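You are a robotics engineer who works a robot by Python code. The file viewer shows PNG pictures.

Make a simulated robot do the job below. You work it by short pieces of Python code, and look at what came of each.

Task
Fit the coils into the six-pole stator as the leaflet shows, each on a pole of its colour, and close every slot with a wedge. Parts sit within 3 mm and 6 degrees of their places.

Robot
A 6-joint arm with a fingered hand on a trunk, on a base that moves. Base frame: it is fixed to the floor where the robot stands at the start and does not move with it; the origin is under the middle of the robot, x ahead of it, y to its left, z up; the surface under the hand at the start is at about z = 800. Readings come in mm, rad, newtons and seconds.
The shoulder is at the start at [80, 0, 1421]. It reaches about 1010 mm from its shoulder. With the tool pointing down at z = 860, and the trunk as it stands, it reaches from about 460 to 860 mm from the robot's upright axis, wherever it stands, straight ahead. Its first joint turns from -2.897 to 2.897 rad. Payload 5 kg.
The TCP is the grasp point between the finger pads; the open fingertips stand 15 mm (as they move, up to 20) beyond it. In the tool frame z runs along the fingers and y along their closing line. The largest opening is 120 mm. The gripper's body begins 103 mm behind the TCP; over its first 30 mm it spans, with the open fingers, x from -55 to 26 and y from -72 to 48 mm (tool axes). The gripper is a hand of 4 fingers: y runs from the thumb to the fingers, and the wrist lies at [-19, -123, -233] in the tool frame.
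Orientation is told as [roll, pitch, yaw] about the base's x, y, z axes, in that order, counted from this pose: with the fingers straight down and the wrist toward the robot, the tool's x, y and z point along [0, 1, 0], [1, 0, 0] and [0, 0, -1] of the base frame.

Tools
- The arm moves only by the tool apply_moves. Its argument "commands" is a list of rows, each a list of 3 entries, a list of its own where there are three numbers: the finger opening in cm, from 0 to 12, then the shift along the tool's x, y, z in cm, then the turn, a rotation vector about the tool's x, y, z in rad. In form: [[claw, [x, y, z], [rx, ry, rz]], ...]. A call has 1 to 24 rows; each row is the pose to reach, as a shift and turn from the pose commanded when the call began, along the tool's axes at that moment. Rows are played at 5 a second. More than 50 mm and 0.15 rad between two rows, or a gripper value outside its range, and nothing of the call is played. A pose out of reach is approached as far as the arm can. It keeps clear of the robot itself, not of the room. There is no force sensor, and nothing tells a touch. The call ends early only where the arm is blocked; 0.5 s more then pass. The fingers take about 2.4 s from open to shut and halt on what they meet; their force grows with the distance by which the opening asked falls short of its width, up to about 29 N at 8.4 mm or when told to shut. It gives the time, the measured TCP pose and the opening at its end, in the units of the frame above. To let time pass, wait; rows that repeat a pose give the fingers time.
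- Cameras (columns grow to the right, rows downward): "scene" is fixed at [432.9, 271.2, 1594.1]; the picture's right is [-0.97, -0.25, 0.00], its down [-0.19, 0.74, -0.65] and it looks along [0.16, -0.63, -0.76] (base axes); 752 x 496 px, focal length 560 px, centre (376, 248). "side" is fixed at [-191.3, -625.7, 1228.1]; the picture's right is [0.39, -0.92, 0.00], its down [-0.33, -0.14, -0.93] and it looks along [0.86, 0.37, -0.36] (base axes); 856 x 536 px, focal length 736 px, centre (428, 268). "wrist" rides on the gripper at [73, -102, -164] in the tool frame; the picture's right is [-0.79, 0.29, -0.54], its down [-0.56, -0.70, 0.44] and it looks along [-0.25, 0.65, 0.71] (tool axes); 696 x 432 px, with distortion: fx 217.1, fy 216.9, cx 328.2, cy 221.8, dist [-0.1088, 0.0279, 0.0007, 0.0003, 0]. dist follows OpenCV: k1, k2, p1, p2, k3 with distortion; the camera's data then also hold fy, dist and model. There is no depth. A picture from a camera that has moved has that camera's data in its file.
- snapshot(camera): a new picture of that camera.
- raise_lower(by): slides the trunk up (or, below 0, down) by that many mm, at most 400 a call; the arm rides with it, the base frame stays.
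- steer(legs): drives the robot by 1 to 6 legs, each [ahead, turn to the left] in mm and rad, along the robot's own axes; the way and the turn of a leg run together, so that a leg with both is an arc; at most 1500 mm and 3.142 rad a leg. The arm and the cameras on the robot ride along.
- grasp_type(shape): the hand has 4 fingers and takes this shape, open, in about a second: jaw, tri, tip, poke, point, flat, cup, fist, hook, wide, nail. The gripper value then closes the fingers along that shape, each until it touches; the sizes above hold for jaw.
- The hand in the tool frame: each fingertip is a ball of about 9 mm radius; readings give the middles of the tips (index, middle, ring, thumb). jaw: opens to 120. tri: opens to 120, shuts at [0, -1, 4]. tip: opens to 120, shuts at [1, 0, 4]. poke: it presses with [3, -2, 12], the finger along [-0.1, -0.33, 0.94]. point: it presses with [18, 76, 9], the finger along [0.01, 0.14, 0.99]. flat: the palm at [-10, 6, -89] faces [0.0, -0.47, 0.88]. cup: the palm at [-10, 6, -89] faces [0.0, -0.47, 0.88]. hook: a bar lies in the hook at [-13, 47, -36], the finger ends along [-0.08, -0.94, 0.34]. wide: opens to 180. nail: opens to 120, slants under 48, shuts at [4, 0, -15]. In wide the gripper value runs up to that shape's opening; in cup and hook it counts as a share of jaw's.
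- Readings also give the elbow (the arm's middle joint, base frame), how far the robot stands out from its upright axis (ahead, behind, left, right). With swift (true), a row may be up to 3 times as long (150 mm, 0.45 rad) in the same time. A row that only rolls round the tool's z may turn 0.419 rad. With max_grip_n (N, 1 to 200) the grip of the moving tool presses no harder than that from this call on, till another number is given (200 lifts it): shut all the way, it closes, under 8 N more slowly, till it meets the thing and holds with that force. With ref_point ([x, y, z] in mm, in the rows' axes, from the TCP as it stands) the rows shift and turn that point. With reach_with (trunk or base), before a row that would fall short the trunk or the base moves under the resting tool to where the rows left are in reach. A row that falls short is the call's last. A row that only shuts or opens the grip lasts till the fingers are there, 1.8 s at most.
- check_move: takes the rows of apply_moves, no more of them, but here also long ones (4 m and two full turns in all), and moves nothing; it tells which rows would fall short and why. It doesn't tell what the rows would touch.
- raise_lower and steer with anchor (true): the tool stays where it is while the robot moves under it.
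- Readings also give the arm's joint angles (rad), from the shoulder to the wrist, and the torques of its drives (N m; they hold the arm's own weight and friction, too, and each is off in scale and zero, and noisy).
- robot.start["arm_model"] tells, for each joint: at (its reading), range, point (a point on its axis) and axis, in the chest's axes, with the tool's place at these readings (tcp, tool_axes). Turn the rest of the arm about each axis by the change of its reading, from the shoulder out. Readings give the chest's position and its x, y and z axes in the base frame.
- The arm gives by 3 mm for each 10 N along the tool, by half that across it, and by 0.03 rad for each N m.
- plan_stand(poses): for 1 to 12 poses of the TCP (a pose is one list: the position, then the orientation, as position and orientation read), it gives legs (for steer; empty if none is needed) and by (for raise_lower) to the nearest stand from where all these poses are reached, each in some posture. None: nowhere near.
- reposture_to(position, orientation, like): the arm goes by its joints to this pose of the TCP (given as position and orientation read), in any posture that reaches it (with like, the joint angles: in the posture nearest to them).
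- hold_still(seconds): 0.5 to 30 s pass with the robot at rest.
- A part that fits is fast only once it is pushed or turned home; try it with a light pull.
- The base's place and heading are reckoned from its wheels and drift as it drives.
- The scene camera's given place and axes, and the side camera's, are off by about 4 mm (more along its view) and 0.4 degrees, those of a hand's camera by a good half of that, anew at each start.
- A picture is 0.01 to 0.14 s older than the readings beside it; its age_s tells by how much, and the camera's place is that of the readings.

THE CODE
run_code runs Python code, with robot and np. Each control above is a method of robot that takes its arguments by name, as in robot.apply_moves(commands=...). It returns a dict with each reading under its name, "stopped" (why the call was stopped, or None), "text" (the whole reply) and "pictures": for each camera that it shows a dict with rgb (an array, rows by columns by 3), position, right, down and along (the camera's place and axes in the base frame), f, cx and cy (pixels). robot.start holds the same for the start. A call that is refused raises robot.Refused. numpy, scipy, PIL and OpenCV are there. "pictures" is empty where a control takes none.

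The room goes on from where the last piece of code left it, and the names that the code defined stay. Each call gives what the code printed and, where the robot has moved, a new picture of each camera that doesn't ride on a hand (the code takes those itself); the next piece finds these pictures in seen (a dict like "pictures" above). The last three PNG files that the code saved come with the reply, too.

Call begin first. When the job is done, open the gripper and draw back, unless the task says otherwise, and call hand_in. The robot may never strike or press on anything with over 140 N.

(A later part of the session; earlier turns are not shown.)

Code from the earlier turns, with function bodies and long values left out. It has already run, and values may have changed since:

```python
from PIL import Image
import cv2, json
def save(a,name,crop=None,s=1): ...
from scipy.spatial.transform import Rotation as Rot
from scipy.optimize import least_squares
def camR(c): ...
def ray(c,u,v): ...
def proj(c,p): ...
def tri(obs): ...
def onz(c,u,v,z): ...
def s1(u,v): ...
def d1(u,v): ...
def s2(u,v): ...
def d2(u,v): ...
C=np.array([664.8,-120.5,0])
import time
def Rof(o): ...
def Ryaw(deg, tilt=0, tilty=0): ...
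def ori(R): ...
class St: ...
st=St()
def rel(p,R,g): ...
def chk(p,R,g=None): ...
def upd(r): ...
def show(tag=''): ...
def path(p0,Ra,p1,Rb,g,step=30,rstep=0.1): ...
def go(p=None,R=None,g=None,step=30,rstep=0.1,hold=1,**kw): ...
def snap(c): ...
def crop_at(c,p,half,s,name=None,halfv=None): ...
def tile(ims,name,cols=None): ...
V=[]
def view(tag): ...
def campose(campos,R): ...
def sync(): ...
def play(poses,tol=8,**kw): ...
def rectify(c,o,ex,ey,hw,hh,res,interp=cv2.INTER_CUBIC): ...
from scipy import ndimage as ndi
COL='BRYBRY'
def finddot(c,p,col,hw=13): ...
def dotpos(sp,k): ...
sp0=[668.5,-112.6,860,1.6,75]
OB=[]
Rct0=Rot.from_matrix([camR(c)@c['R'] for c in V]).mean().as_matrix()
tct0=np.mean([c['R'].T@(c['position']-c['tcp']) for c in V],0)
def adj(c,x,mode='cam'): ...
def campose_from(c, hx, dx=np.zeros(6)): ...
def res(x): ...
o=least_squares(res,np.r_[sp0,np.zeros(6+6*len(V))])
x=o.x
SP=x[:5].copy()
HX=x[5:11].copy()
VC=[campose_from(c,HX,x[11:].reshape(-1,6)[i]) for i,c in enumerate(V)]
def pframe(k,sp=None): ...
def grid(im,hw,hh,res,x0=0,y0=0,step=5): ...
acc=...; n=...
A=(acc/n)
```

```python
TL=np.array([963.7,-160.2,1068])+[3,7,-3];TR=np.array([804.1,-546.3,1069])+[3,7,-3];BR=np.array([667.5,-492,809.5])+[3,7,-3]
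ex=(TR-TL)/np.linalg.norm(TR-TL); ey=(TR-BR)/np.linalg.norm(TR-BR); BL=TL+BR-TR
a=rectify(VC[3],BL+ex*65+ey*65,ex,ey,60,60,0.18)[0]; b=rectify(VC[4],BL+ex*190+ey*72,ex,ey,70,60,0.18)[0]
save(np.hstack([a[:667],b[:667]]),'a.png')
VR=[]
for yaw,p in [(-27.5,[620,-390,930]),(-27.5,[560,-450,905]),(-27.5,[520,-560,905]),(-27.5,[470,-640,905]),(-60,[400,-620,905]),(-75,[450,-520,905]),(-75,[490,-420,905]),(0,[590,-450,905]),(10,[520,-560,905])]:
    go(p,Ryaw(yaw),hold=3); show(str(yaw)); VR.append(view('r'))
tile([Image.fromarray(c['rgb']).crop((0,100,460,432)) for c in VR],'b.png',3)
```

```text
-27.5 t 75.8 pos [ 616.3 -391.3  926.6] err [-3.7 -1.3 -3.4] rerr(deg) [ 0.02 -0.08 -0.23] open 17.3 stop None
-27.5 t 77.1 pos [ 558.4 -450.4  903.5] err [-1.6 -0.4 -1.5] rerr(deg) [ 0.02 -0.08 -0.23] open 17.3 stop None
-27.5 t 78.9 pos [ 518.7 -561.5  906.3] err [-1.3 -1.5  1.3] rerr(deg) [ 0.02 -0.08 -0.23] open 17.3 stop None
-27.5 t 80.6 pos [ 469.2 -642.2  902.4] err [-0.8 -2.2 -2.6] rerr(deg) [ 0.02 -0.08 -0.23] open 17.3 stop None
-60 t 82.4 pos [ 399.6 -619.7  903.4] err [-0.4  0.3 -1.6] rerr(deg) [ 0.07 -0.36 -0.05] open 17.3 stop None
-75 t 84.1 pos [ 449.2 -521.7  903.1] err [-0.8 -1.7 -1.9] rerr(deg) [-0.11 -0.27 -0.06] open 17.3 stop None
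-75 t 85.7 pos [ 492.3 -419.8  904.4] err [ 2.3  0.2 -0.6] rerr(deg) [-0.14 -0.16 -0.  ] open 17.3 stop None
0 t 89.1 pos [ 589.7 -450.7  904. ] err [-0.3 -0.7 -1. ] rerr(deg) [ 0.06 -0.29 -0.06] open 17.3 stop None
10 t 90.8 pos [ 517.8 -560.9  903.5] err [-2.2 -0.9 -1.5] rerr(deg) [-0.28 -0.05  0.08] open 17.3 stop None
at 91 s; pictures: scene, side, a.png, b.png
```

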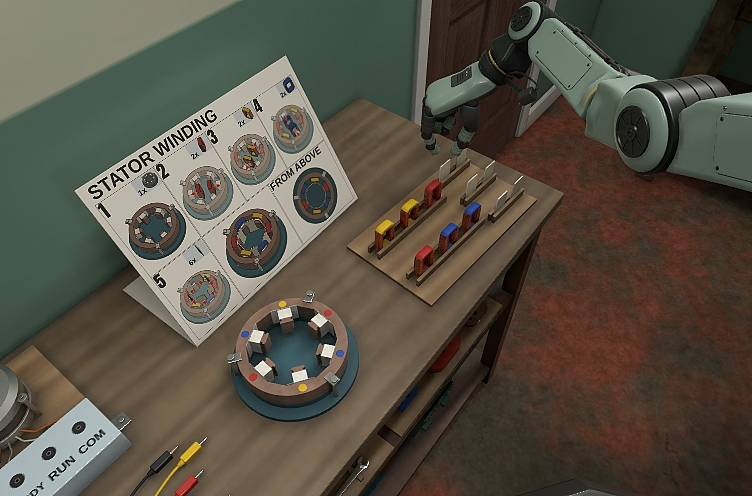

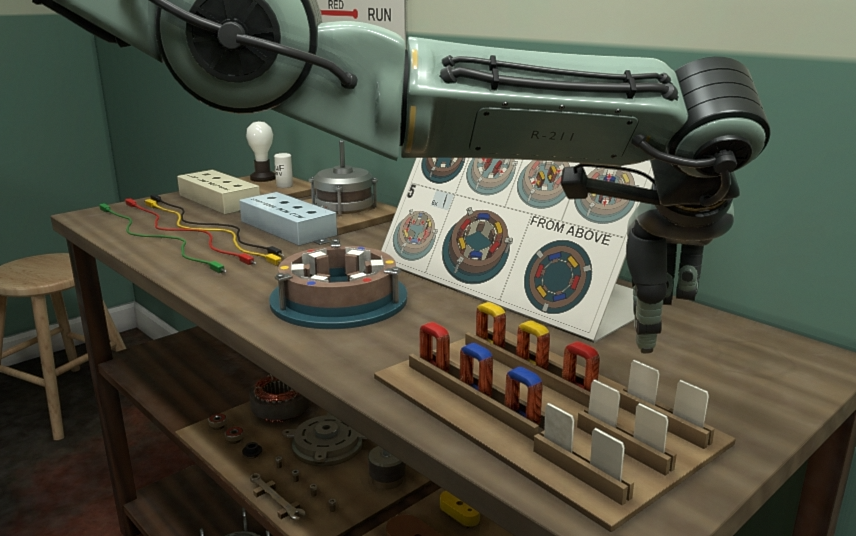

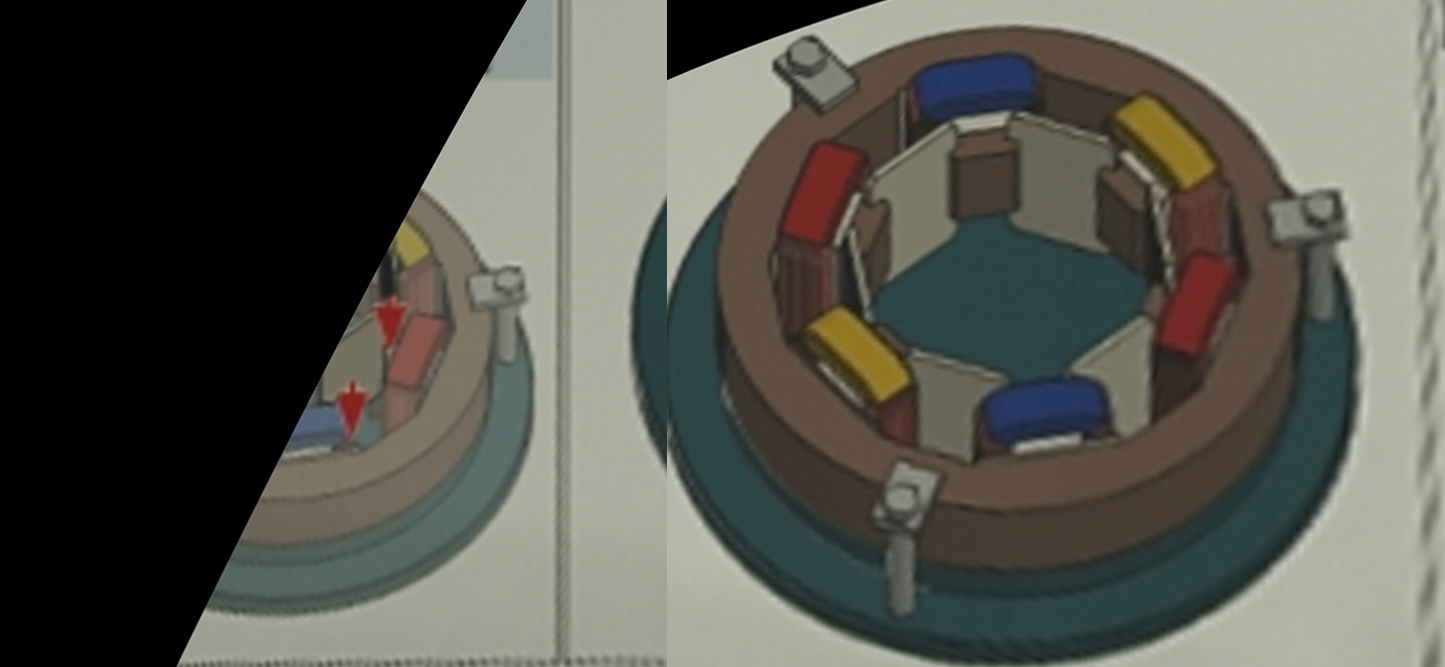

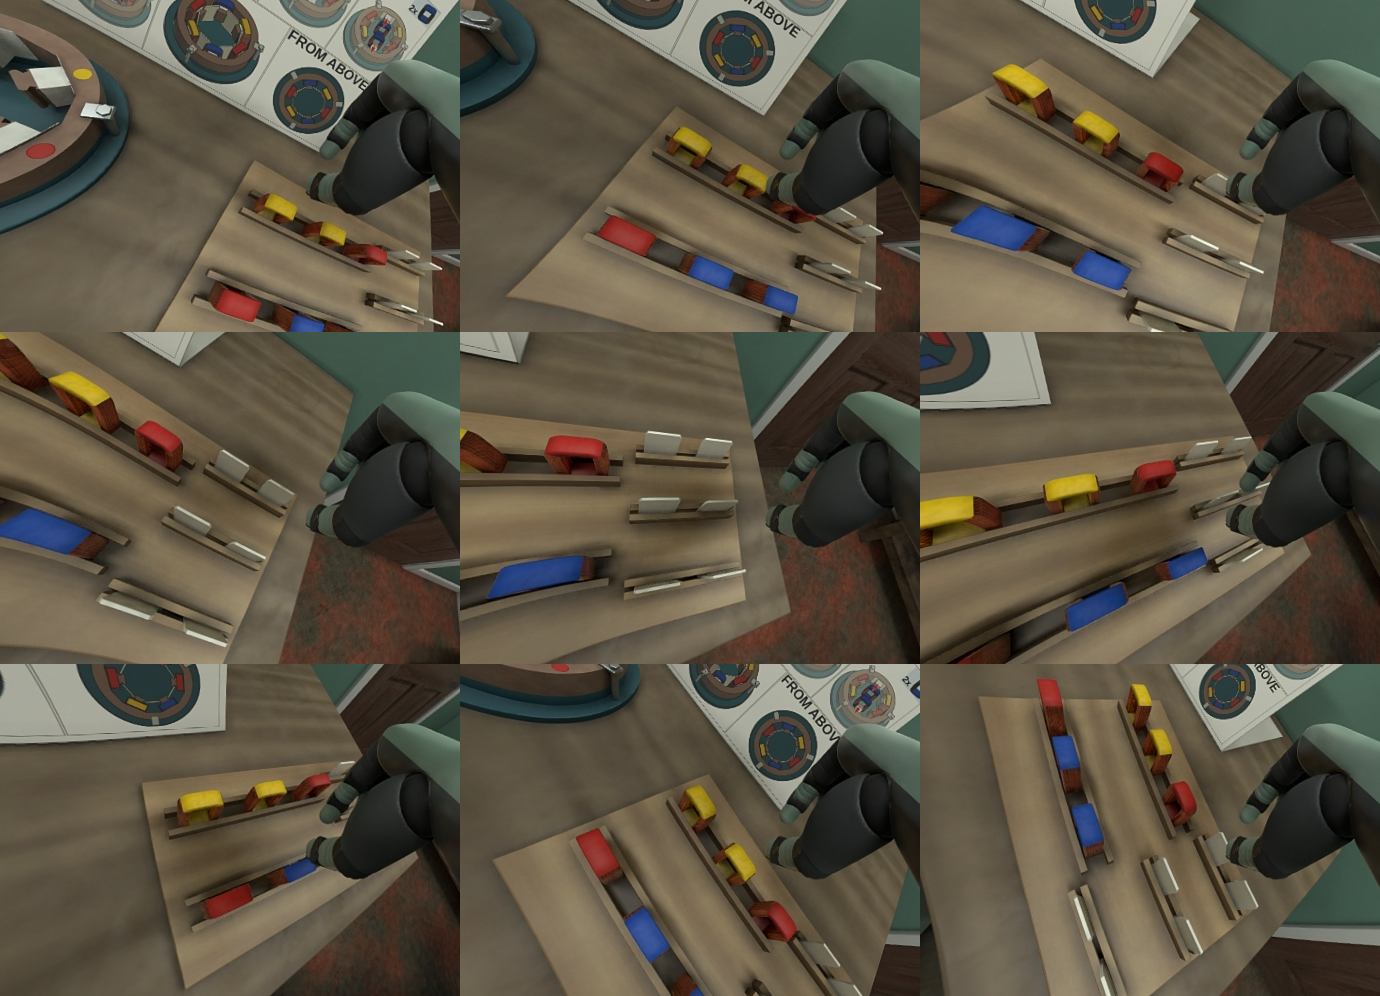

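```python
go([560,-480,950],Ryaw(-27.5))
VT=[]
for yaw,t,p in [(-27.5,-40,[570,-420,925]),(-27.5,-40,[530,-490,925]),(-27.5,-40,[480,-600,925]),(-27.5,-40,[610,-330,930]),(-15,-40,[680,-190,930]),(0,-40,[700,-160,915]),(-45,-35,[670,-190,915]),(20,-30,[700,-130,915]),(0,15,[680,-150,920])]:
    try:
        go(p,Ryaw(yaw,t),hold=3); show(str(yaw)); print(st.r['elbow']); VT.append(view('t'))
    except RuntimeError as e: print(e); break
tile([Image.fromarray(c['rgb']).crop((0,100,460,432)) for c in VT],'b.png',3)
```

```text
-27.5 t 94.9 pos [ 570.  -420.2  923.3] err [ 0.  -0.2 -1.7] rerr(deg) [-0.15 -0.11  0.15] open 17.3 stop None
[129.1, -56.5, 1022.1]
-27.5 t 96.2 pos [ 527.5 -488.3  924.6] err [-2.5  1.7 -0.4] rerr(deg) [-0.15 -0.11  0.27] open 17.3 stop None
[131.6, -96.8, 1026.4]
-27.5 t 97.9 pos [ 479.8 -600.6  924. ] err [-0.2 -0.6 -1. ] rerr(deg) [-0.15 -0.11  0.27] open 17.3 stop None
[144.0, -182.5, 1061.3]
-27.5 t 100.6 pos [ 610.2 -330.2  929.8] err [ 0.2 -0.2 -0.2] rerr(deg) [-0.15 -0.11  0.27] open 17.3 stop None
[112.9, -23.6, 1014.6]
-15 t 102.5 pos [ 679.4 -188.6  929.9] err [-0.6  1.4 -0.1] rerr(deg) [-0.1  -0.2  -0.05] open 17.3 stop None
[122.5, -19.3, 1014.1]
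0 t 103.8 pos [ 699.1 -159.   914.8] err [-0.9  1.  -0.2] rerr(deg) [-0.   -0.05 -0.06] open 17.3 stop None
[145.1, -31.7, 1019.4]
-45 t 106.3 pos [ 669.6 -188.2  913.5] err [-0.4  1.8 -1.5] rerr(deg) [-0.27 -0.14 -0.04] open 17.3 stop None
[148.2, -6.3, 1017.1]
20 t 109.6 pos [ 698.3 -130.1  913.3] err [-1.7 -0.1 -1.7] rerr(deg) [-0.12 -0.25  0.23] open 17.3 stop None
[196.5, -64.1, 1034.3]
0 t 112.0 pos [ 679.1 -149.7  919.5] err [-0.9  0.3 -0.5] rerr(deg) [-0.33 -0.05 -0.08] open 17.3 stop None
[306.3, -69.0, 1086.7]
at 112 s; pictures: scene, side, b.png
```

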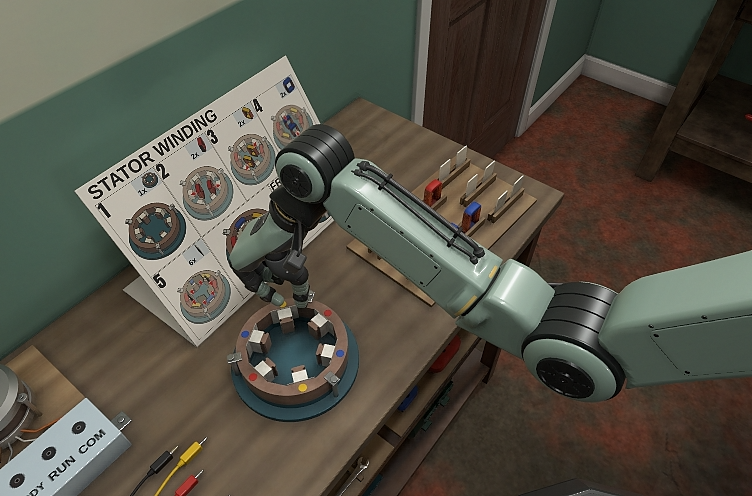

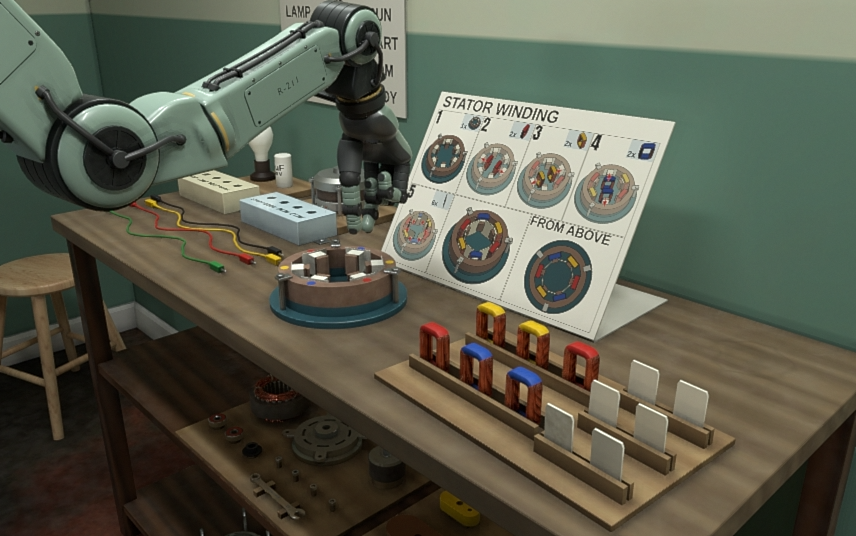

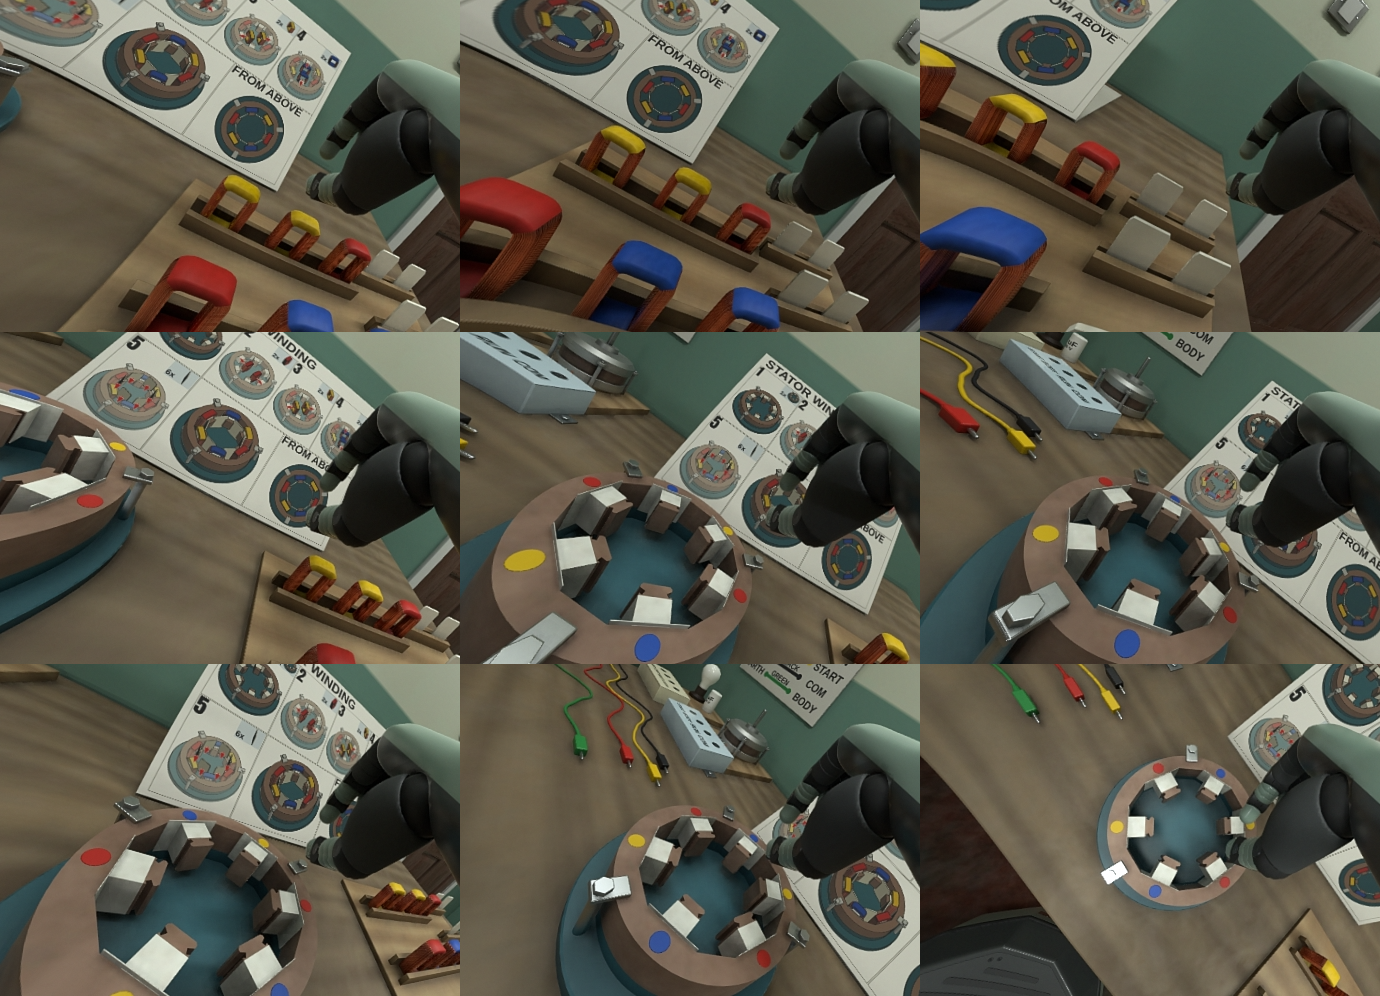

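```python
OB=[]
for i,c in enumerate(V):
    if c['tag']=='r' or i==1: continue
    cc=campose_from(c,HX)
    for k in range(6):
        p=dotpos(SP,k); q=camR(cc)@(p-cc['position'])
        if q[2]<20 or np.hypot(q[0],q[1])/q[2]>2: continue
        r=finddot(cc,p,COL[k])
        if r and r[1]>92 and np.hypot(*r[2])<5: OB.append((i,k,r[0]))
print([(i,sum(q[0]==i for q in OB)) for i in range(len(V))])
def res(x):
    dx=x[11:].reshape(-1,6); cs=[campose_from(c,x[5:11],dx[i]) for i,c in enumerate(V)]
    return np.concatenate([(proj(cs[i],dotpos(x[:5],k))[0]-uv)/0.12 for i,k,uv in OB]+[x[5:8]/2,x[8:11]/0.25,(dx[:,:3]/0.5).ravel(),(dx[:,3:]/0.07).ravel()])
o=least_squares(res,np.r_[SP,HX,np.zeros(6*len(V))],loss='soft_l1',f_scale=2); x=o.x; print(x[:11],np.sqrt(np.mean(o.fun[:2*len(OB)]**2))*0.12)
print(np.sqrt(np.diag(np.linalg.inv(o.jac.T@o.jac)))[:11]); print(x[11:].reshape(-1,6)[27:])
SP=x[:5].copy(); HX=x[5:11].copy(); VC=[campose_from(c,HX,x[11:].reshape(-1,6)[i]) for i,c in enumerate(V)]
ez=np.array([0,0,1.])
ims=[]
for i,k,rr in ((28,0,40.1),(29,0,40.1),(30,5,40.1),(30,0,40.1)):
    O,er,et=pframe(k); im=rectify(VC[i],O+er*rr-ez*15,-et,ez,15,22,0.08)[0]; ims.append(Image.fromarray(grid(np.clip(im*1.8,0,255).astype(np.uint8),15,22,0.08,0,-15)))
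tile(ims,'a.png')
ims=[]
for i,k in ((28,0),(30,5),(3,5)):
    O,er,et=pframe(k+0.5 if i!=3 else k-0.5); im=rectify(VC[i],O+er*67.3-ez*25,-et,ez,20,30,0.1)[0]; ims.append(Image.fromarray(grid(np.clip(im*2.5,0,255).astype(np.uint8),20,30,0.1,0,-25)))
tile(ims,'b.png')
```

```text
[(0, 4), (1, 0), (2, 4), (3, 4), (4, 3), (5, 5), (6, 5), (7, 5), (8, 5), (9, 6), (10, 5), (11, 5), (12, 4), (13, 5), (14, 6), (15, 0), (16, 0), (17, 0), (18, 0), (19, 0), (20, 0), (21, 0), (22, 0), (23, 0), (24, 0), (25, 0), (26, 0), (27, 1), (28, 5), (29, 5), (30, 4), (31, 6), (32, 5)]
[ 667.94 -113.28  854.42    1.99   75.13   -0.93    0.19    2.53    0.21    0.      0.35] 0.10068964446665038
[0.19 0.19 0.5  0.09 0.16 0.28 0.26 0.54 0.06 0.06 0.06]
[[-0.2  -0.19 -0.23 -0.02  0.01  0.01]
 [-0.45 -0.12 -0.11 -0.02  0.03 -0.01]
 [ 0.47  0.46  0.34 -0.01  0.01  0.09]
 [-0.48 -0.48 -0.07 -0.02  0.01  0.01]
 [ 0.96 -0.06 -0.11  0.02  0.02  0.08]
 [ 0.55  0.34 -0.09  0.02 -0.03 -0.1 ]]
at 112 s; pictures: a.png, b.png
```

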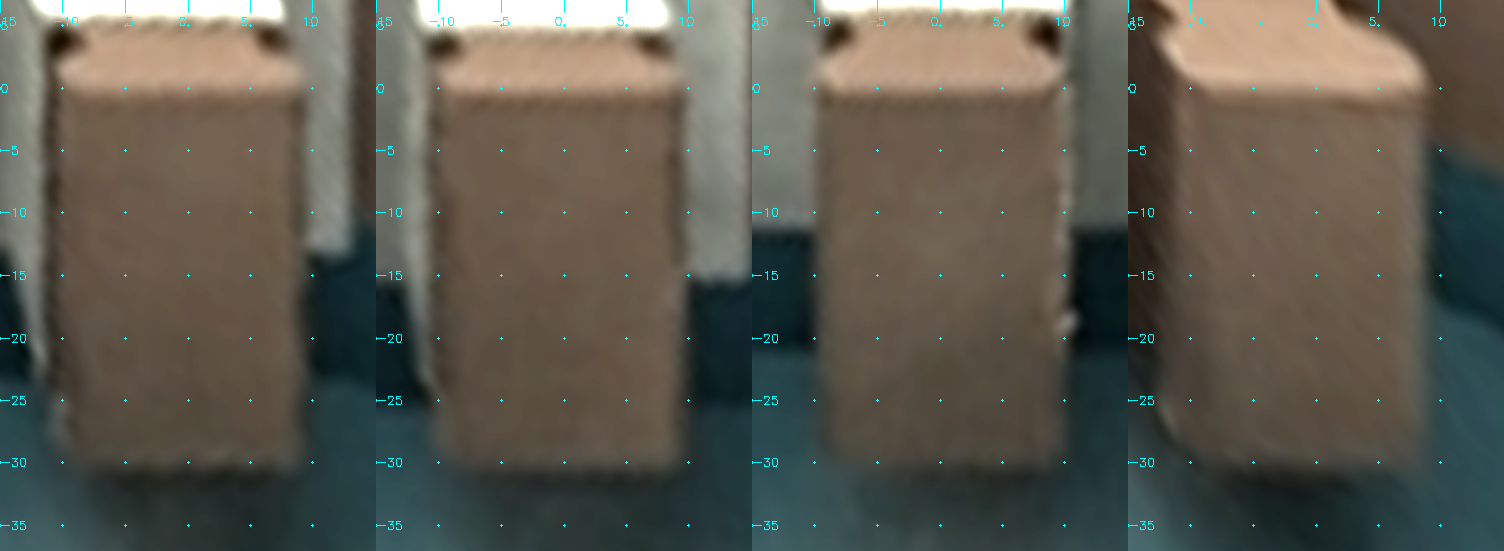

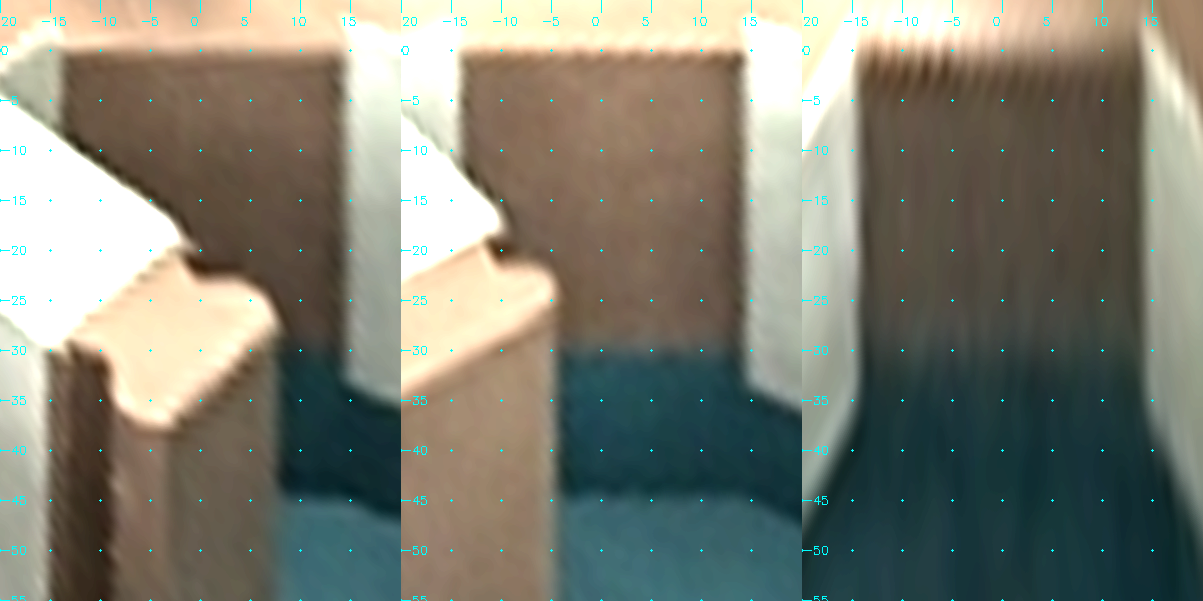

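```python
ra=np.radians(-27.3); rn=np.array([np.cos(ra),np.sin(ra),0]); rt=np.array([-np.sin(ra),np.cos(ra),0])
off=np.array([3.3,7,-5.5])
CO={'Ya':[584.45,-378.34,870.4],'Yb':[552.22,-440.2,870.4],'Rb':[520.66,-501.75,870.4],'Ra':[504.24,-337.45,870.4],'Ba':[472.83,-399.53,870.4],'Bb':[440.63,-461.07,870.4]}
CO={k:np.array(v)+off for k,v in CO.items()}
def rect_im(c,o,ex,ey,hw,hh,res,gain=1.5,x0=0,y0=0):
    im=rectify(c,np.array(o)+x0*np.array(ex)+y0*np.array(ey),ex,ey,hw,hh,res)[0]; return Image.fromarray(grid(np.clip(im*float(gain),0,255).astype(np.uint8),hw,hh,res,x0,y0))
tile([rect_im(VC[i],CO['Ba'],-rt,rn,28,18,0.12) for i in (16,17,20,22,23,25)],'a.png',3)
tile([rect_im(VC[i],CO[k]-rn*7,-rt,ez,28,35,0.12,2,0,-28) for i,k in ((25,'Ba'),(24,'Ra'),(25,'Yb'))],'b.png',3)
```

```text
at 112 s; pictures: a.png, b.png
```

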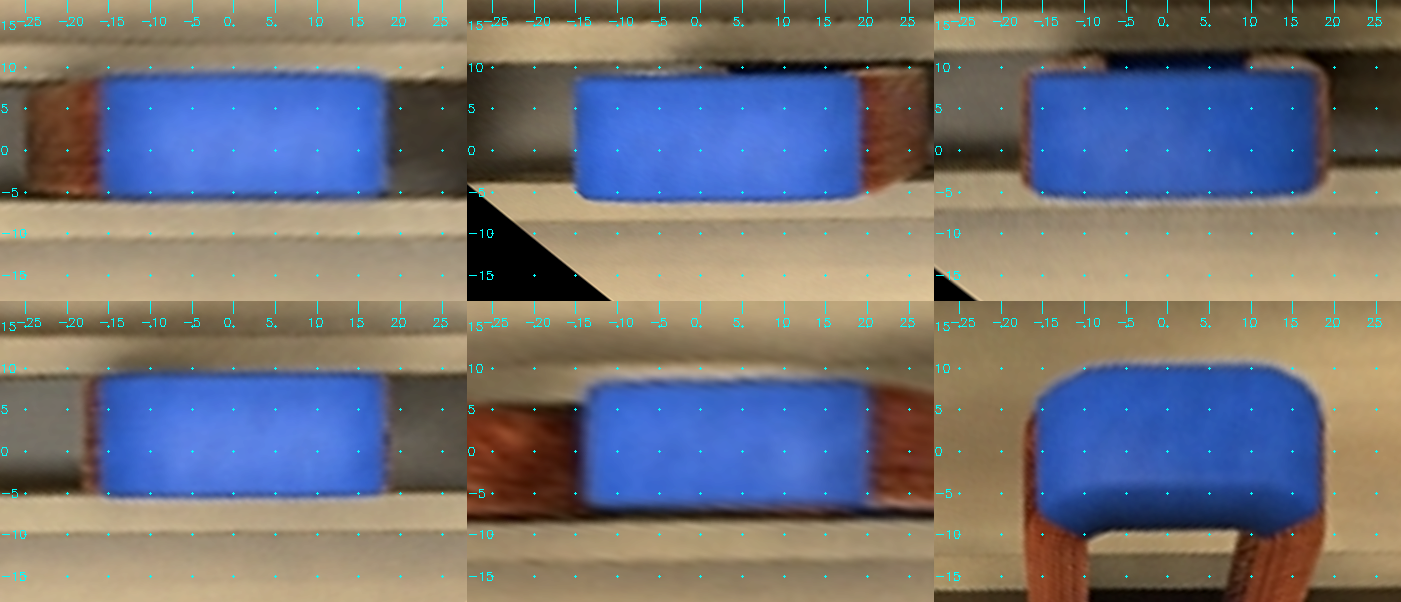

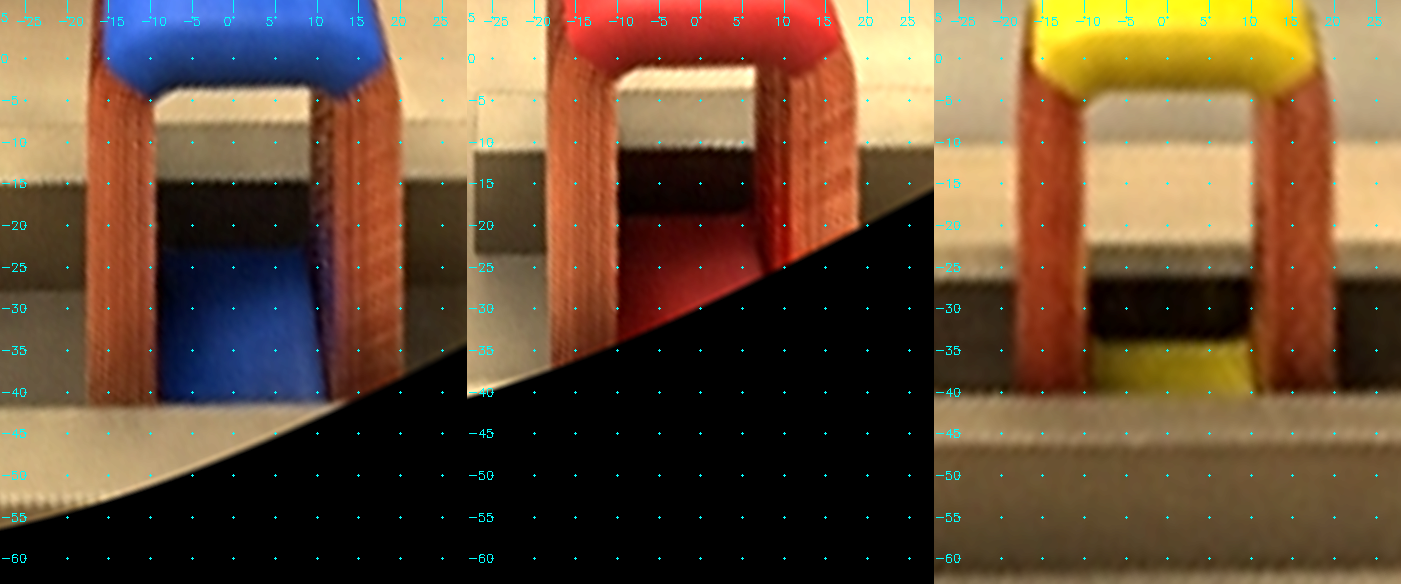

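```python
src=r'''
import numpy as np, cv2
from scipy.spatial.transform import Rotation as Rot
from scipy import ndimage as ndi
def rv2R(d): return cv2.Rodrigues(np.radians(np.asarray(d,float)))[0]
def Rz(d): return rv2R([0,0,d])
def sbox(q,c,h):
    d=np.abs(q-np.array(c))-np.array(h); return np.linalg.norm(np.maximum(d,0),axis=-1)+np.minimum(d.max(-1),0)
def srr(a,b,ha,hb,r):
    da=np.abs(a)-ha+r; db=np.abs(b)-hb+r
    return np.hypot(np.maximum(da,0),np.maximum(db,0))+np.minimum(np.maximum(da,db),0)-r
class Stator:
    # dims: cap hw, cap r, cap z, shoe r, ring R, slot flat, liner r, liner z, liner hw, floor, dot r, stack
    d0=np.array([10.3,48.3,0.3,40,85,67.3,65.3,2,21,-44,6,-30.])
    def sdf(s,q,d):
        a=np.arctan2(q[...,1],q[...,0]); rho=np.hypot(q[...,0],q[...,1]); z=q[...,2]
        b=np.abs((a+np.pi/6)%(np.pi/3)-np.pi/6); r=rho*np.cos(b); t=rho*np.sin(b); rs=rho*np.cos(np.pi/6-b)
        l=np.stack([r,t,z],-1)
        pole=sbox(l,[53,0,-15],[13,10,15]); lin=sbox(l,[65.7,0,-15],[0.4,21,17])
        ring=np.maximum(np.maximum(rho-85,np.minimum(66-r,67.3-rs)),z)
        a2=(a-np.radians(CLAMP0)+np.pi/3)%(2*np.pi/3)-np.pi/3
        cl=sbox(np.stack([rho*np.cos(a2),rho*np.sin(a2),z],-1),[90,0,3],[12,8,5])
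        return np.minimum(np.minimum(np.minimum(pole,lin),np.minimum(ring,z+44)),cl)
    def select(s,cb,d): return None
    def pts(s,sel,d):
        Ps=[];Ts=[]
        def seg(a,b,n):
            a=np.array(a,float);b=np.array(b,float);f=(np.arange(n)+0.5)/n
            Ps.append(a+f[:,None]*(b-a));Ts.append(np.tile((b-a)/np.linalg.norm(b-a),(n,1)))
        for sg in (1,-1): seg([50.5,sg*d[0],d[2]],[62,sg*d[0],d[2]],5)
        seg([d[1],-7,d[2]],[d[1],7,d[2]],5); seg([d[3],-7,0],[d[3],7,0],5)
        c,s_=np.cos(np.pi/6),np.sin(np.pi/6)
        seg([d[5]*c+11*s_,d[5]*s_-11*c,0],[d[5]*c-11*s_,d[5]*s_+11*c,0],6)
        a=np.radians(np.arange(-27,30,6.)); Ps.append(np.stack([d[4]*np.cos(a),d[4]*np.sin(a),0*a],1)); Ts.append(np.stack([-np.sin(a),np.cos(a),0*a],1))
        a=np.radians(np.arange(0,360,30.)); Ps.append(np.stack([75+d[10]*np.cos(a),d[10]*np.sin(a),0*a+0.2],1)); Ts.append(np.stack([-np.sin(a),np.cos(a),0*a],1))
        Pp=np.vstack(Ps);T=np.vstack(Ts)
        return np.vstack([Pp@R.T for R in R6]),np.vstack([T@R.T for R in R6])
R6=[Rz(60*k) for k in range(6)]
CLAMP0=30
class Coil:
    # body: x normal, y width, z up, origin at centre. dims: half width, half height, half thick, band, corner R(outer), edge r
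    d0=np.array([19,30,7,8,11,3.])
    def sdf(s,q,d):
        e=srr(q[...,1],q[...,2],d[0]-d[3]/2,d[1]-d[3]/2,d[4]-d[3]/2); return srr(e,q[...,0],d[3]/2,d[2],d[5])
    def path(s,d):
        a,b,r=d[0]-d[4],d[1]-d[4],d[4]-d[3]/2; C=[];N=[]
        cs=[(a,b),(-a,b),(-a,-b),(a,-b)]
        for k in range(4):
            p0=np.array(cs[k-1]);p1=np.array(cs[k]);n=np.array([np.cos(k*np.pi/2),np.sin(k*np.pi/2)]);m=(16,7)[k%2]
            for f in (np.arange(m)+.5)/m: C.append(p0+f*(p1-p0)+r*n);N.append(n)
            for f in (np.arange(6)+.5)/6:
                n=np.array([np.cos((k+f)*np.pi/2),np.sin((k+f)*np.pi/2)]);C.append(p1+r*n);N.append(n)
        C=np.array(C);N=np.array(N); return np.c_[0*C[:,0],C],np.c_[0*C[:,0],N]
    def surf(s,C,N,v,d):
        cx,sx=np.cos(v),np.sin(v); ex=np.array([1.,0,0])
        n=N*cx[...,None]+ex*sx[...,None]
        return C+N*(np.sign(cx)*(d[3]/2-d[5]))[...,None]+ex*(np.sign(sx)*(d[2]-d[5]))[...,None]+n*d[5],n
    def select(s,cb,d):
        C,N=s.path(d); out=[]
        for sg in (0,np.pi):
            Pp=C
            for it in range(3):
                w=cb-Pp; v=np.arctan2(-(w*N).sum(1),w[:,0])+sg; Pp,n=s.surf(C,N,v,d)
            out.append(v)
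        return np.concatenate(out)
    def pts(s,sel,d):
        C,N=s.path(d); C=np.vstack([C,C]);N=np.vstack([N,N]); Pp,n=s.surf(C,N,sel,d)
        return Pp,np.cross(N,[1.,0,0])
class Wedge:
    # dims: half width, half height, half thick, top chamfer, bottom chamfer w, bottom chamfer h
    d0=np.array([16.3,29,1.2,3,3,3.])
    def sdf(s,q,d): return sbox(q,[0,0,0],[d[2],d[0],d[1]])+0.15
    def select(s,cb,d):
        sx=1 if cb[0]>0 else -1; sel=[]
        for (ny,nz,off) in ((1,0,d[0]),(-1,0,d[0]),(0,1,d[1]),(0,-1,d[1])):
            vis=cb[1]*ny+cb[2]*nz>off
            sel.append(-sx if vis else sx)
        return sel
    def pts(s,sel,d):
        Ps=[];Ts=[]
        f=(np.arange(20)+.5)/20; z=-d[1]+6+f*(2*d[1]-11)
        for k,sg in ((0,1),(1,-1)):
            Ps.append(np.c_[0*z+sel[k]*d[2],0*z+sg*d[0],z]);Ts.append(np.tile([0,0,1.],(20,1)))
        y=((np.arange(12)+.5)/12*2-1)*(d[0]-4.5)
        for k,sg in ((2,1),(3,-1)):
            Ps.append(np.c_[0*y+sel[k]*d[2],y,0*y+sg*d[1]]);Ts.append(np.tile([0,1.,0],(12,1)))
        return np.vstack(Ps),np.vstack(Ts)
ST,CL,WG=Stator(),Coil(),Wedge()
def pj(c,p):
    q=(p-c['position'])@c['Rc'].T; x,y=q[:,0]/q[:,2],q[:,1]/q[:,2]
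    if 'dist' in c:
        k1,k2,p1,p2,k3=c['dist']; r2=x*x+y*y; g=1+k1*r2+k2*r2*r2
        x,y=x*g+2*p1*x*y+p2*(r2+2*x*x), y*g+p1*(r2+2*y*y)+2*p2*x*y
    return np.stack([c['f']*x+c['cx'],c.get('fy',c['f'])*y+c['cy']],1)
STEPS=np.r_[np.arange(1.5,30,1.2),np.arange(30,130,2.5)]
def visible(c,Pw,occ):
    dv=c['position']-Pw; dv/=np.linalg.norm(dv,axis=1)[:,None]; Q=Pw[:,None]+dv[:,None]*STEPS[None,:,None]
    ok=np.ones(len(Pw),bool)
    for f in occ: ok&=f(Q).min(1)>-0.25
    return ok
def measure(c,Pw,Tw,L,mask=None):
    uv=pj(c,Pw); t=pj(c,Pw+Tw*0.2)-uv; ln=np.linalg.norm(t,axis=1); t/=ln[:,None]+1e-9; n=np.c_[-t[:,1],t[:,0]]
    h,w=c['rgb'].shape[:2]; ss=np.arange(-L-1,L+1.01,0.25)
    im=c['rgb'].astype(np.float32); pr=0
    for a in (-1,0,1):
        g=(uv[:,None]+t[:,None]*a*0.8+n[:,None]*ss[None,:,None]).astype(np.float32)
        pr=pr+cv2.remap(im,g[...,0],g[...,1],cv2.INTER_CUBIC)/3
    gr=np.linalg.norm(ndi.gaussian_filter1d(pr,2.0,axis=1,order=1,mode='nearest'),axis=2)*4
    pk=(gr[:,1:-1]>=gr[:,:-2])&(gr[:,1:-1]>gr[:,2:])&(np.abs(ss[1:-1])<=L)
    sc=pk*np.sqrt(gr[:,1:-1])*np.exp(-0.5*(ss[1:-1]/(0.7*L))**2); j=sc.argmax(1)+1; i=np.arange(len(j))
    a,b,e=gr[i,j-1],gr[i,j],gr[i,j+1]; off=ss[j]+0.25*0.5*(a-e)/(a-2*b+e-1e-9)
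    q=(Pw-c['position'])@c['Rc'].T
    ok=(sc.max(1)>0)&(b>6)&(uv[:,0]>4)&(uv[:,1]>4)&(uv[:,0]<w-5)&(uv[:,1]<h-5)&(q[:,2]>10)&(np.hypot(q[:,0],q[:,1])<2.2*q[:,2])
    if mask is not None: ok&=~mask[np.clip(uv[:,1].round().astype(int),0,h-1),np.clip(uv[:,0].round().astype(int),0,w-1)]
    return uv+n*np.where(ok,off,0)[:,None],n,ok,np.minimum(b/20,1)
class Fit:
    def __init__(s): s.x={};s.x0={};s.sg={};s.terms=[];s.extra=[]
    def par(s,k,x0,sg,init=None): s.x0[k]=np.array(x0,float); s.x[k]=np.array(x0 if init is None else init,float); s.sg[k]=np.broadcast_to(np.array(sg,float),s.x0[k].shape).copy()
    def term(s,keys,cam,body,model,occ=lambda x:[],mask=None,sig=0.35,name='',keep=None): s.terms.append(dict(keys=keys,cam=cam,body=body,model=model,occ=occ,mask=mask,sig=sig,name=name,keep=keep))
    def run(s,Ls=(3,2,1.5,1.2,1.2)):
        ks=list(s.x); ix={};n=0
        for k in ks: ix[k]=np.arange(n,n+len(s.x[k])); n+=len(s.x[k])
        for L in Ls:
            for t in s.terms:
                c=t['cam'](s.x); p,R,d=t['body'](s.x); m=t['model']; t['sel']=m.select(R.T@(c['position']-p),d)
                Pb,Tb=m.pts(t['sel'],d); Pw=Pb@R.T+p
                t['uv'],t['n'],ok,t['w']=measure(c,Pw,Tb@R.T,L,t['mask'])
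                vis=visible(c,Pw,[lambda Q:m.sdf((Q-p)@R,d)]+t['occ'](s.x))
                if t['keep']: vis&=t['keep'](Pb)
                t['ok']=ok&vis; t['vis']=vis
            def rs(t,x):
                c=t['cam'](x); p,R,d=t['body'](x); Pb,_=t['model'].pts(t['sel'],d); ok=t['ok']
                return ((pj(c,Pb[ok]@R.T+p)-t['uv'][ok])*t['n'][ok]).sum(1)
            JS=[]
            for t in s.terms:
                if t['ok'].sum()==0: t['r']=np.zeros(0); continue
                r=rs(t,s.x);J=[];I=[]
                for k in t['keys']:
                    for j in range(len(s.x[k])):
                        if s.sg[k][j]<1e-5: continue
                        x=dict(s.x);x[k]=x[k].copy();x[k][j]+=0.01;J.append((rs(t,x)-r)/0.01);I.append(ix[k][j])
                JS.append((t,r,np.array(J).T,np.array(I),t['w'][t['ok']]/t['sig']**2,max(0.25*L,0.35)))
            for keys,f in s.extra:
                r=f(s.x);J=[];I=[]
                for k in keys:
                    for j in range(len(s.x[k])):
                        x=dict(s.x);x[k]=x[k].copy();x[k][j]+=0.01;J.append((f(x)-r)/0.01);I.append(ix[k][j])
                JS.append(({},r,np.array(J).T,np.array(I),np.ones(len(r)),1e6))
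            dx=np.zeros(n); sg=np.maximum(np.concatenate([s.sg[k] for k in ks]),1e-6); e0=np.concatenate([s.x[k]-s.x0[k] for k in ks])
            for it in range(6):
                H=np.diag(1/sg**2); g=e0/sg**2
                for t,r,J,I,w,cs in JS:
                    rr=r+J@dx[I]; ww=w/(1+(rr/(cs*(2 if it<2 else 1)))**2); t['r']=rr
                    H[np.ix_(I,I)]+=J.T@(J*ww[:,None]); g[I]+=J.T@(r*ww)
                dx=-np.linalg.solve(H,g)
            for k in ks: s.x[k]=s.x[k]+dx[ix[k]]
        s.C=np.linalg.inv(H); s.ix=ix; s.sd={k:np.sqrt(np.diag(s.C)[ix[k]]) for k in ks}; return s
    def stats(s): return [(t['name'],len(t['r']),round(float(np.median(np.abs(t['r']))),2) if len(t['r']) else None) for t in s.terms]
    def draw(s,ts,centre,half,sc,gain=1.3):
        from PIL import Image
        c=ts[0]['cam'](s.x); u,v=pj(c,np.array([centre],float))[0]; u0,v0=int(u-half),int(v-half)
        im=np.array(Image.fromarray(c['rgb']).crop((u0,v0,u0+2*half,v0+2*half)).resize((2*half*sc,2*half*sc),Image.LANCZOS)); im=np.clip(im*gain,0,255).astype(np.uint8)
        for t in ts:
            p,R,d=t['body'](s.x); Pb,_=t['model'].pts(t['sel'],d); uv=pj(t['cam'](s.x),Pb@R.T+p)
            for q,ok,vis in zip(uv,t['ok'],t['vis']):
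                if vis and np.abs(q).max()<3000: cv2.circle(im,(int((q[0]-u0+.5)*sc),int((q[1]-v0+.5)*sc)),1,(0,255,0) if ok else (255,0,255),-1)
        return Image.fromarray(im)
'''
open('ef.py','w').write(src); exec(src)
# static hand mask of the wrist camera
stack=np.stack([c['rgb'].astype(float) for c in V]); 
hm=np.zeros((432,696),np.uint8)
cv2.fillPoly(hm,[np.array([(316,250),(322,232),(345,205),(372,172),(400,155),(696,150),(696,432),(540,432),(520,372),(440,290),(400,297),(360,320),(335,314),(302,296),(302,275),(335,268),(322,264)])],1)
HM=hm>0
def wcam(c,hx,dx):
    Rt=rv2R(dx[3:])@c['R']; pt=c['tcp']+dx[:3]; d=dict(c); Rc=rv2R(hx[3:6])@Rct0@Rt.T
    d['position']=pt+Rt@(tct0+hx[:3]); d['Rc']=Rc; d['right'],d['down'],d['along']=Rc; d['tp']=pt; d['tR']=Rt; return d
for q in [(755,180),(150,660),(935,830)]:
    p=onz(*s2(*q),862)-C; print(np.degrees(np.arctan2(p[1],p[0]))-1.7,np.hypot(*p[:2]))
im=V[9]['rgb'].copy(); im[HM]=im[HM]//2+60; save(im,'a.png')
```

```text
-90.7544545566698 85.75840759457346
29.231698908695535 86.71975994263747
149.68351936169893 86.54105029609316
at 112 s; pictures: a.png
```

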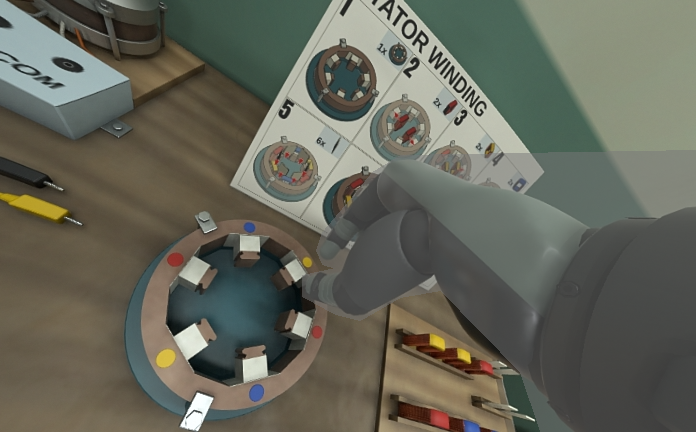

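```python
WE0={'w1':([516.74,-557.12],[502.53,-581.83]),'w2':([491.97,-605.31],[477.97,-630]),'w3':([458.85,-527.48],[444.85,-551.97]),'w4':([431.71,-574.44],[417.44,-599.73]),'w5':([398.28,-496.72],[385.11,-521.43]),'w6':([373.43,-544.92],[360.45,-569.92])}
WE0={k:np.r_[np.mean(v,0),870.5]+off+rn*1.5-rt*1 for k,v in WE0.items()}
# body pose: [x,y,z of TOP middle, yaw, tilt about body y (lean), tilt about body x (roll)]
def bodyR(q): return Rz(q[3])@rv2R([q[5],q[4],0])
def body(q,d): R=bodyR(q); return q[:3]-R[:,2]*d[1],R,d
def stbody(q,d): return q[:3],Rz(q[3]),d
F=Fit(); F.par('hx',np.zeros(6),[2,2,3,.25,.25,.25],HX); F.par('sp',SP[:4]-[0,0,.2,0],5); F.par('sd',ST.d0,[.5]*5+[1]+[1e-6]*4+[.5,1e-6])
F.par('cd',CL.d0,[1,1e-6,1,1,2,1]); F.par('wd',WG.d0,[1,1e-6,.5,1e-6,1e-6,1e-6])
for k in CO: F.par(k,np.r_[CO[k]+rn*1.7-rt*1+[0,0,1],-27.3,0,0],[3,3,3,2,.3,.3])
for k in WE0: F.par(k,np.r_[WE0[k],-27.3,0,0],[3,3,3,2,2,.3])
def rails(Q):
    q=(Q-np.r_[CO['Ba'][:2]+rn[:2]*1.7,0])@Rz(-27.3)
    return q[...,2]-824.5
DX=x[11:].reshape(-1,6)
def addview(F,i,c,dx0=np.zeros(6),names=None):
    vk='v%d'%i; F.par(vk,np.zeros(6),[.5,.5,.5,.07,.07,.07],dx0); cam=lambda x:wcam(c,x['hx'],x[vk])
    cc=cam(F.x)
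    def inview(p,dmax):
        q=cc['Rc']@(p-cc['position']); 
        if q[2]<20 or np.linalg.norm(q)>dmax or np.hypot(q[0],q[1])>2*q[2]: return False
        u,v=pj(cc,p[None])[0]; return -30<u<420 and -20<v<450
    if inview(F.x['sp'][:3],400): F.term([vk,'hx','sp','sd'],cam,lambda x:stbody(x['sp'],x['sd']),ST,mask=HM,name=vk+'st')
    def occ(x,me):
        l=[rails]
        for k in list(CO)+list(WE0):
            if k!=me and np.linalg.norm(x[k][:2]-x[me][:2])<130:
                m,d=(CL,x['cd']) if k in CO else (WG,x['wd']); p,R,_=body(x[k],d); l.append(lambda Q,p=p,R=R,m=m,d=d:m.sdf((Q-p)@R,d))
        return l
    for k in list(CO)+list(WE0):
        if inview(F.x[k][:3],340):
            m,dk=(CL,'cd') if k in CO else (WG,'wd')
            F.term([vk,'hx',k,dk],cam,lambda x,k=k,dk=dk:body(x[k],x[dk]),m,occ=lambda x,k=k:occ(x,k),mask=HM,name=vk+k,keep=lambda Pb:Pb[:,2]>-10)
for i,c in enumerate(V):
    if i!=1: addview(F,i,c,DX[i])
t0=time.time(); F.run((4,3,2,1.5,1.2,1.2)); print(time.time()-t0)
for k in F.x:
    if k[0]!='v': print(k,F.x[k],F.sd[k])
print(np.array([F.x['v%d'%i] for i in range(15,28)]))
def T(F,pre): return [t for t in F.terms if t['name'].startswith(pre) and not t['name'][len(pre)].isdigit()]
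tile([F.draw(T(F,'v25'),F.x['Ba'][:3]-[0,0,10],80,4),F.draw(T(F,'v26'),F.x['w3'][:3],80,4),F.draw(T(F,'v18'),F.x['w3'][:3],80,4),F.draw(T(F,'v9'),F.x['sp'][:3],106,3)],'a.png',2)
```

```text
19.80440378189087
hx [-0.83  0.13  2.33  0.21 -0.08  0.28] [0.17 0.16 0.31 0.03 0.03 0.02]
sp [ 667.91 -113.4   854.8     1.9 ] [0.15 0.15 0.31 0.03]
sd [ 10.32  48.43   0.36  39.87  83.83  67.28  65.3    2.    21.   -44.     6.08 -30.  ] [0.01 0.02 0.03 0.01 0.02 0.02 0.   0.   0.   0.   0.01 0.  ]
cd [19.38 30.    7.47  8.47 11.99  1.66] [0.03 0.   0.01 0.04 0.08 0.05]
wd [16.6 29.   0.9  3.   3.   3. ] [0.03 0.   0.04 0.   0.   0.  ]
Ya [ 589.43 -372.87  867.15  -27.27   -0.12   -0.08] [0.18 0.17 0.32 0.1  0.12 0.13]
Yb [ 557.62 -435.37  867.01  -27.14   -0.21    0.  ] [0.18 0.18 0.32 0.1  0.12 0.13]
Rb [ 525.93 -497.86  866.94  -26.79    0.05    0.02] [0.19 0.21 0.32 0.1  0.13 0.14]
Ra [ 508.9  -332.08  867.39  -27.07   -0.21    0.04] [0.16 0.18 0.32 0.07 0.09 0.14]
Ba [ 477.17 -394.36  867.34  -26.98   -0.25   -0.07] [0.17 0.18 0.31 0.07 0.08 0.15]
Bb [ 445.38 -456.78  867.21  -27.21   -0.02   -0.23] [0.19 0.2  0.32 0.07 0.08 0.15]
w1 [ 515.49 -565.7   863.96  -27.15    1.66   -0.11] [0.21 0.25 0.34 0.2  0.27 0.17]
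w2 [ 490.44 -614.65  864.14  -26.19    2.37   -0.14] [0.23 0.3  0.36 0.24 0.36 0.22]
w3 [ 457.46 -536.19  863.76  -27.14    1.71   -0.05] [0.2  0.24 0.33 0.15 0.17 0.15]
w4 [ 429.55 -584.09  863.81  -26.95   -1.59   -0.04] [0.22 0.29 0.34 0.17 0.21 0.22]
w5 [ 396.38 -505.17  863.97  -26.8    -2.07   -0.04] [0.21 0.24 0.37 0.15 0.14 0.18]
w6 [ 371.34 -554.56  865.01  -27.33   -0.61    0.04] [0.26 0.3  0.93 0.19 0.23 0.27]
[[ 0.1   0.06  0.87  0.02  0.03  0.  ]
 [ 0.62  0.62 -0.12 -0.07  0.02 -0.01]
 [ 0.31 -0.02 -0.54  0.02 -0.01  0.09]
 [ 0.18  0.77  0.54  0.05  0.07  0.03]
 [ 0.54 -0.54  0.27 -0.03 -0.03 -0.04]
 [-0.33 -0.19 -0.49 -0.01 -0.    0.  ]
 [-0.88 -0.    0.36  0.01 -0.05 -0.05]
 [-0.18  0.14  0.17  0.01 -0.01  0.09]
 [ 0.31 -0.47  0.15  0.02 -0.04  0.03]
 [-0.46  0.83 -0.6   0.03 -0.01  0.02]
 [ 0.69 -0.19 -0.94  0.03  0.02 -0.05]
 [-0.34  1.03  0.98 -0.04  0.08 -0.06]
 [-0.59 -0.4  -0.41  0.07 -0.01 -0.04]]
at 112 s; pictures: a.png
```

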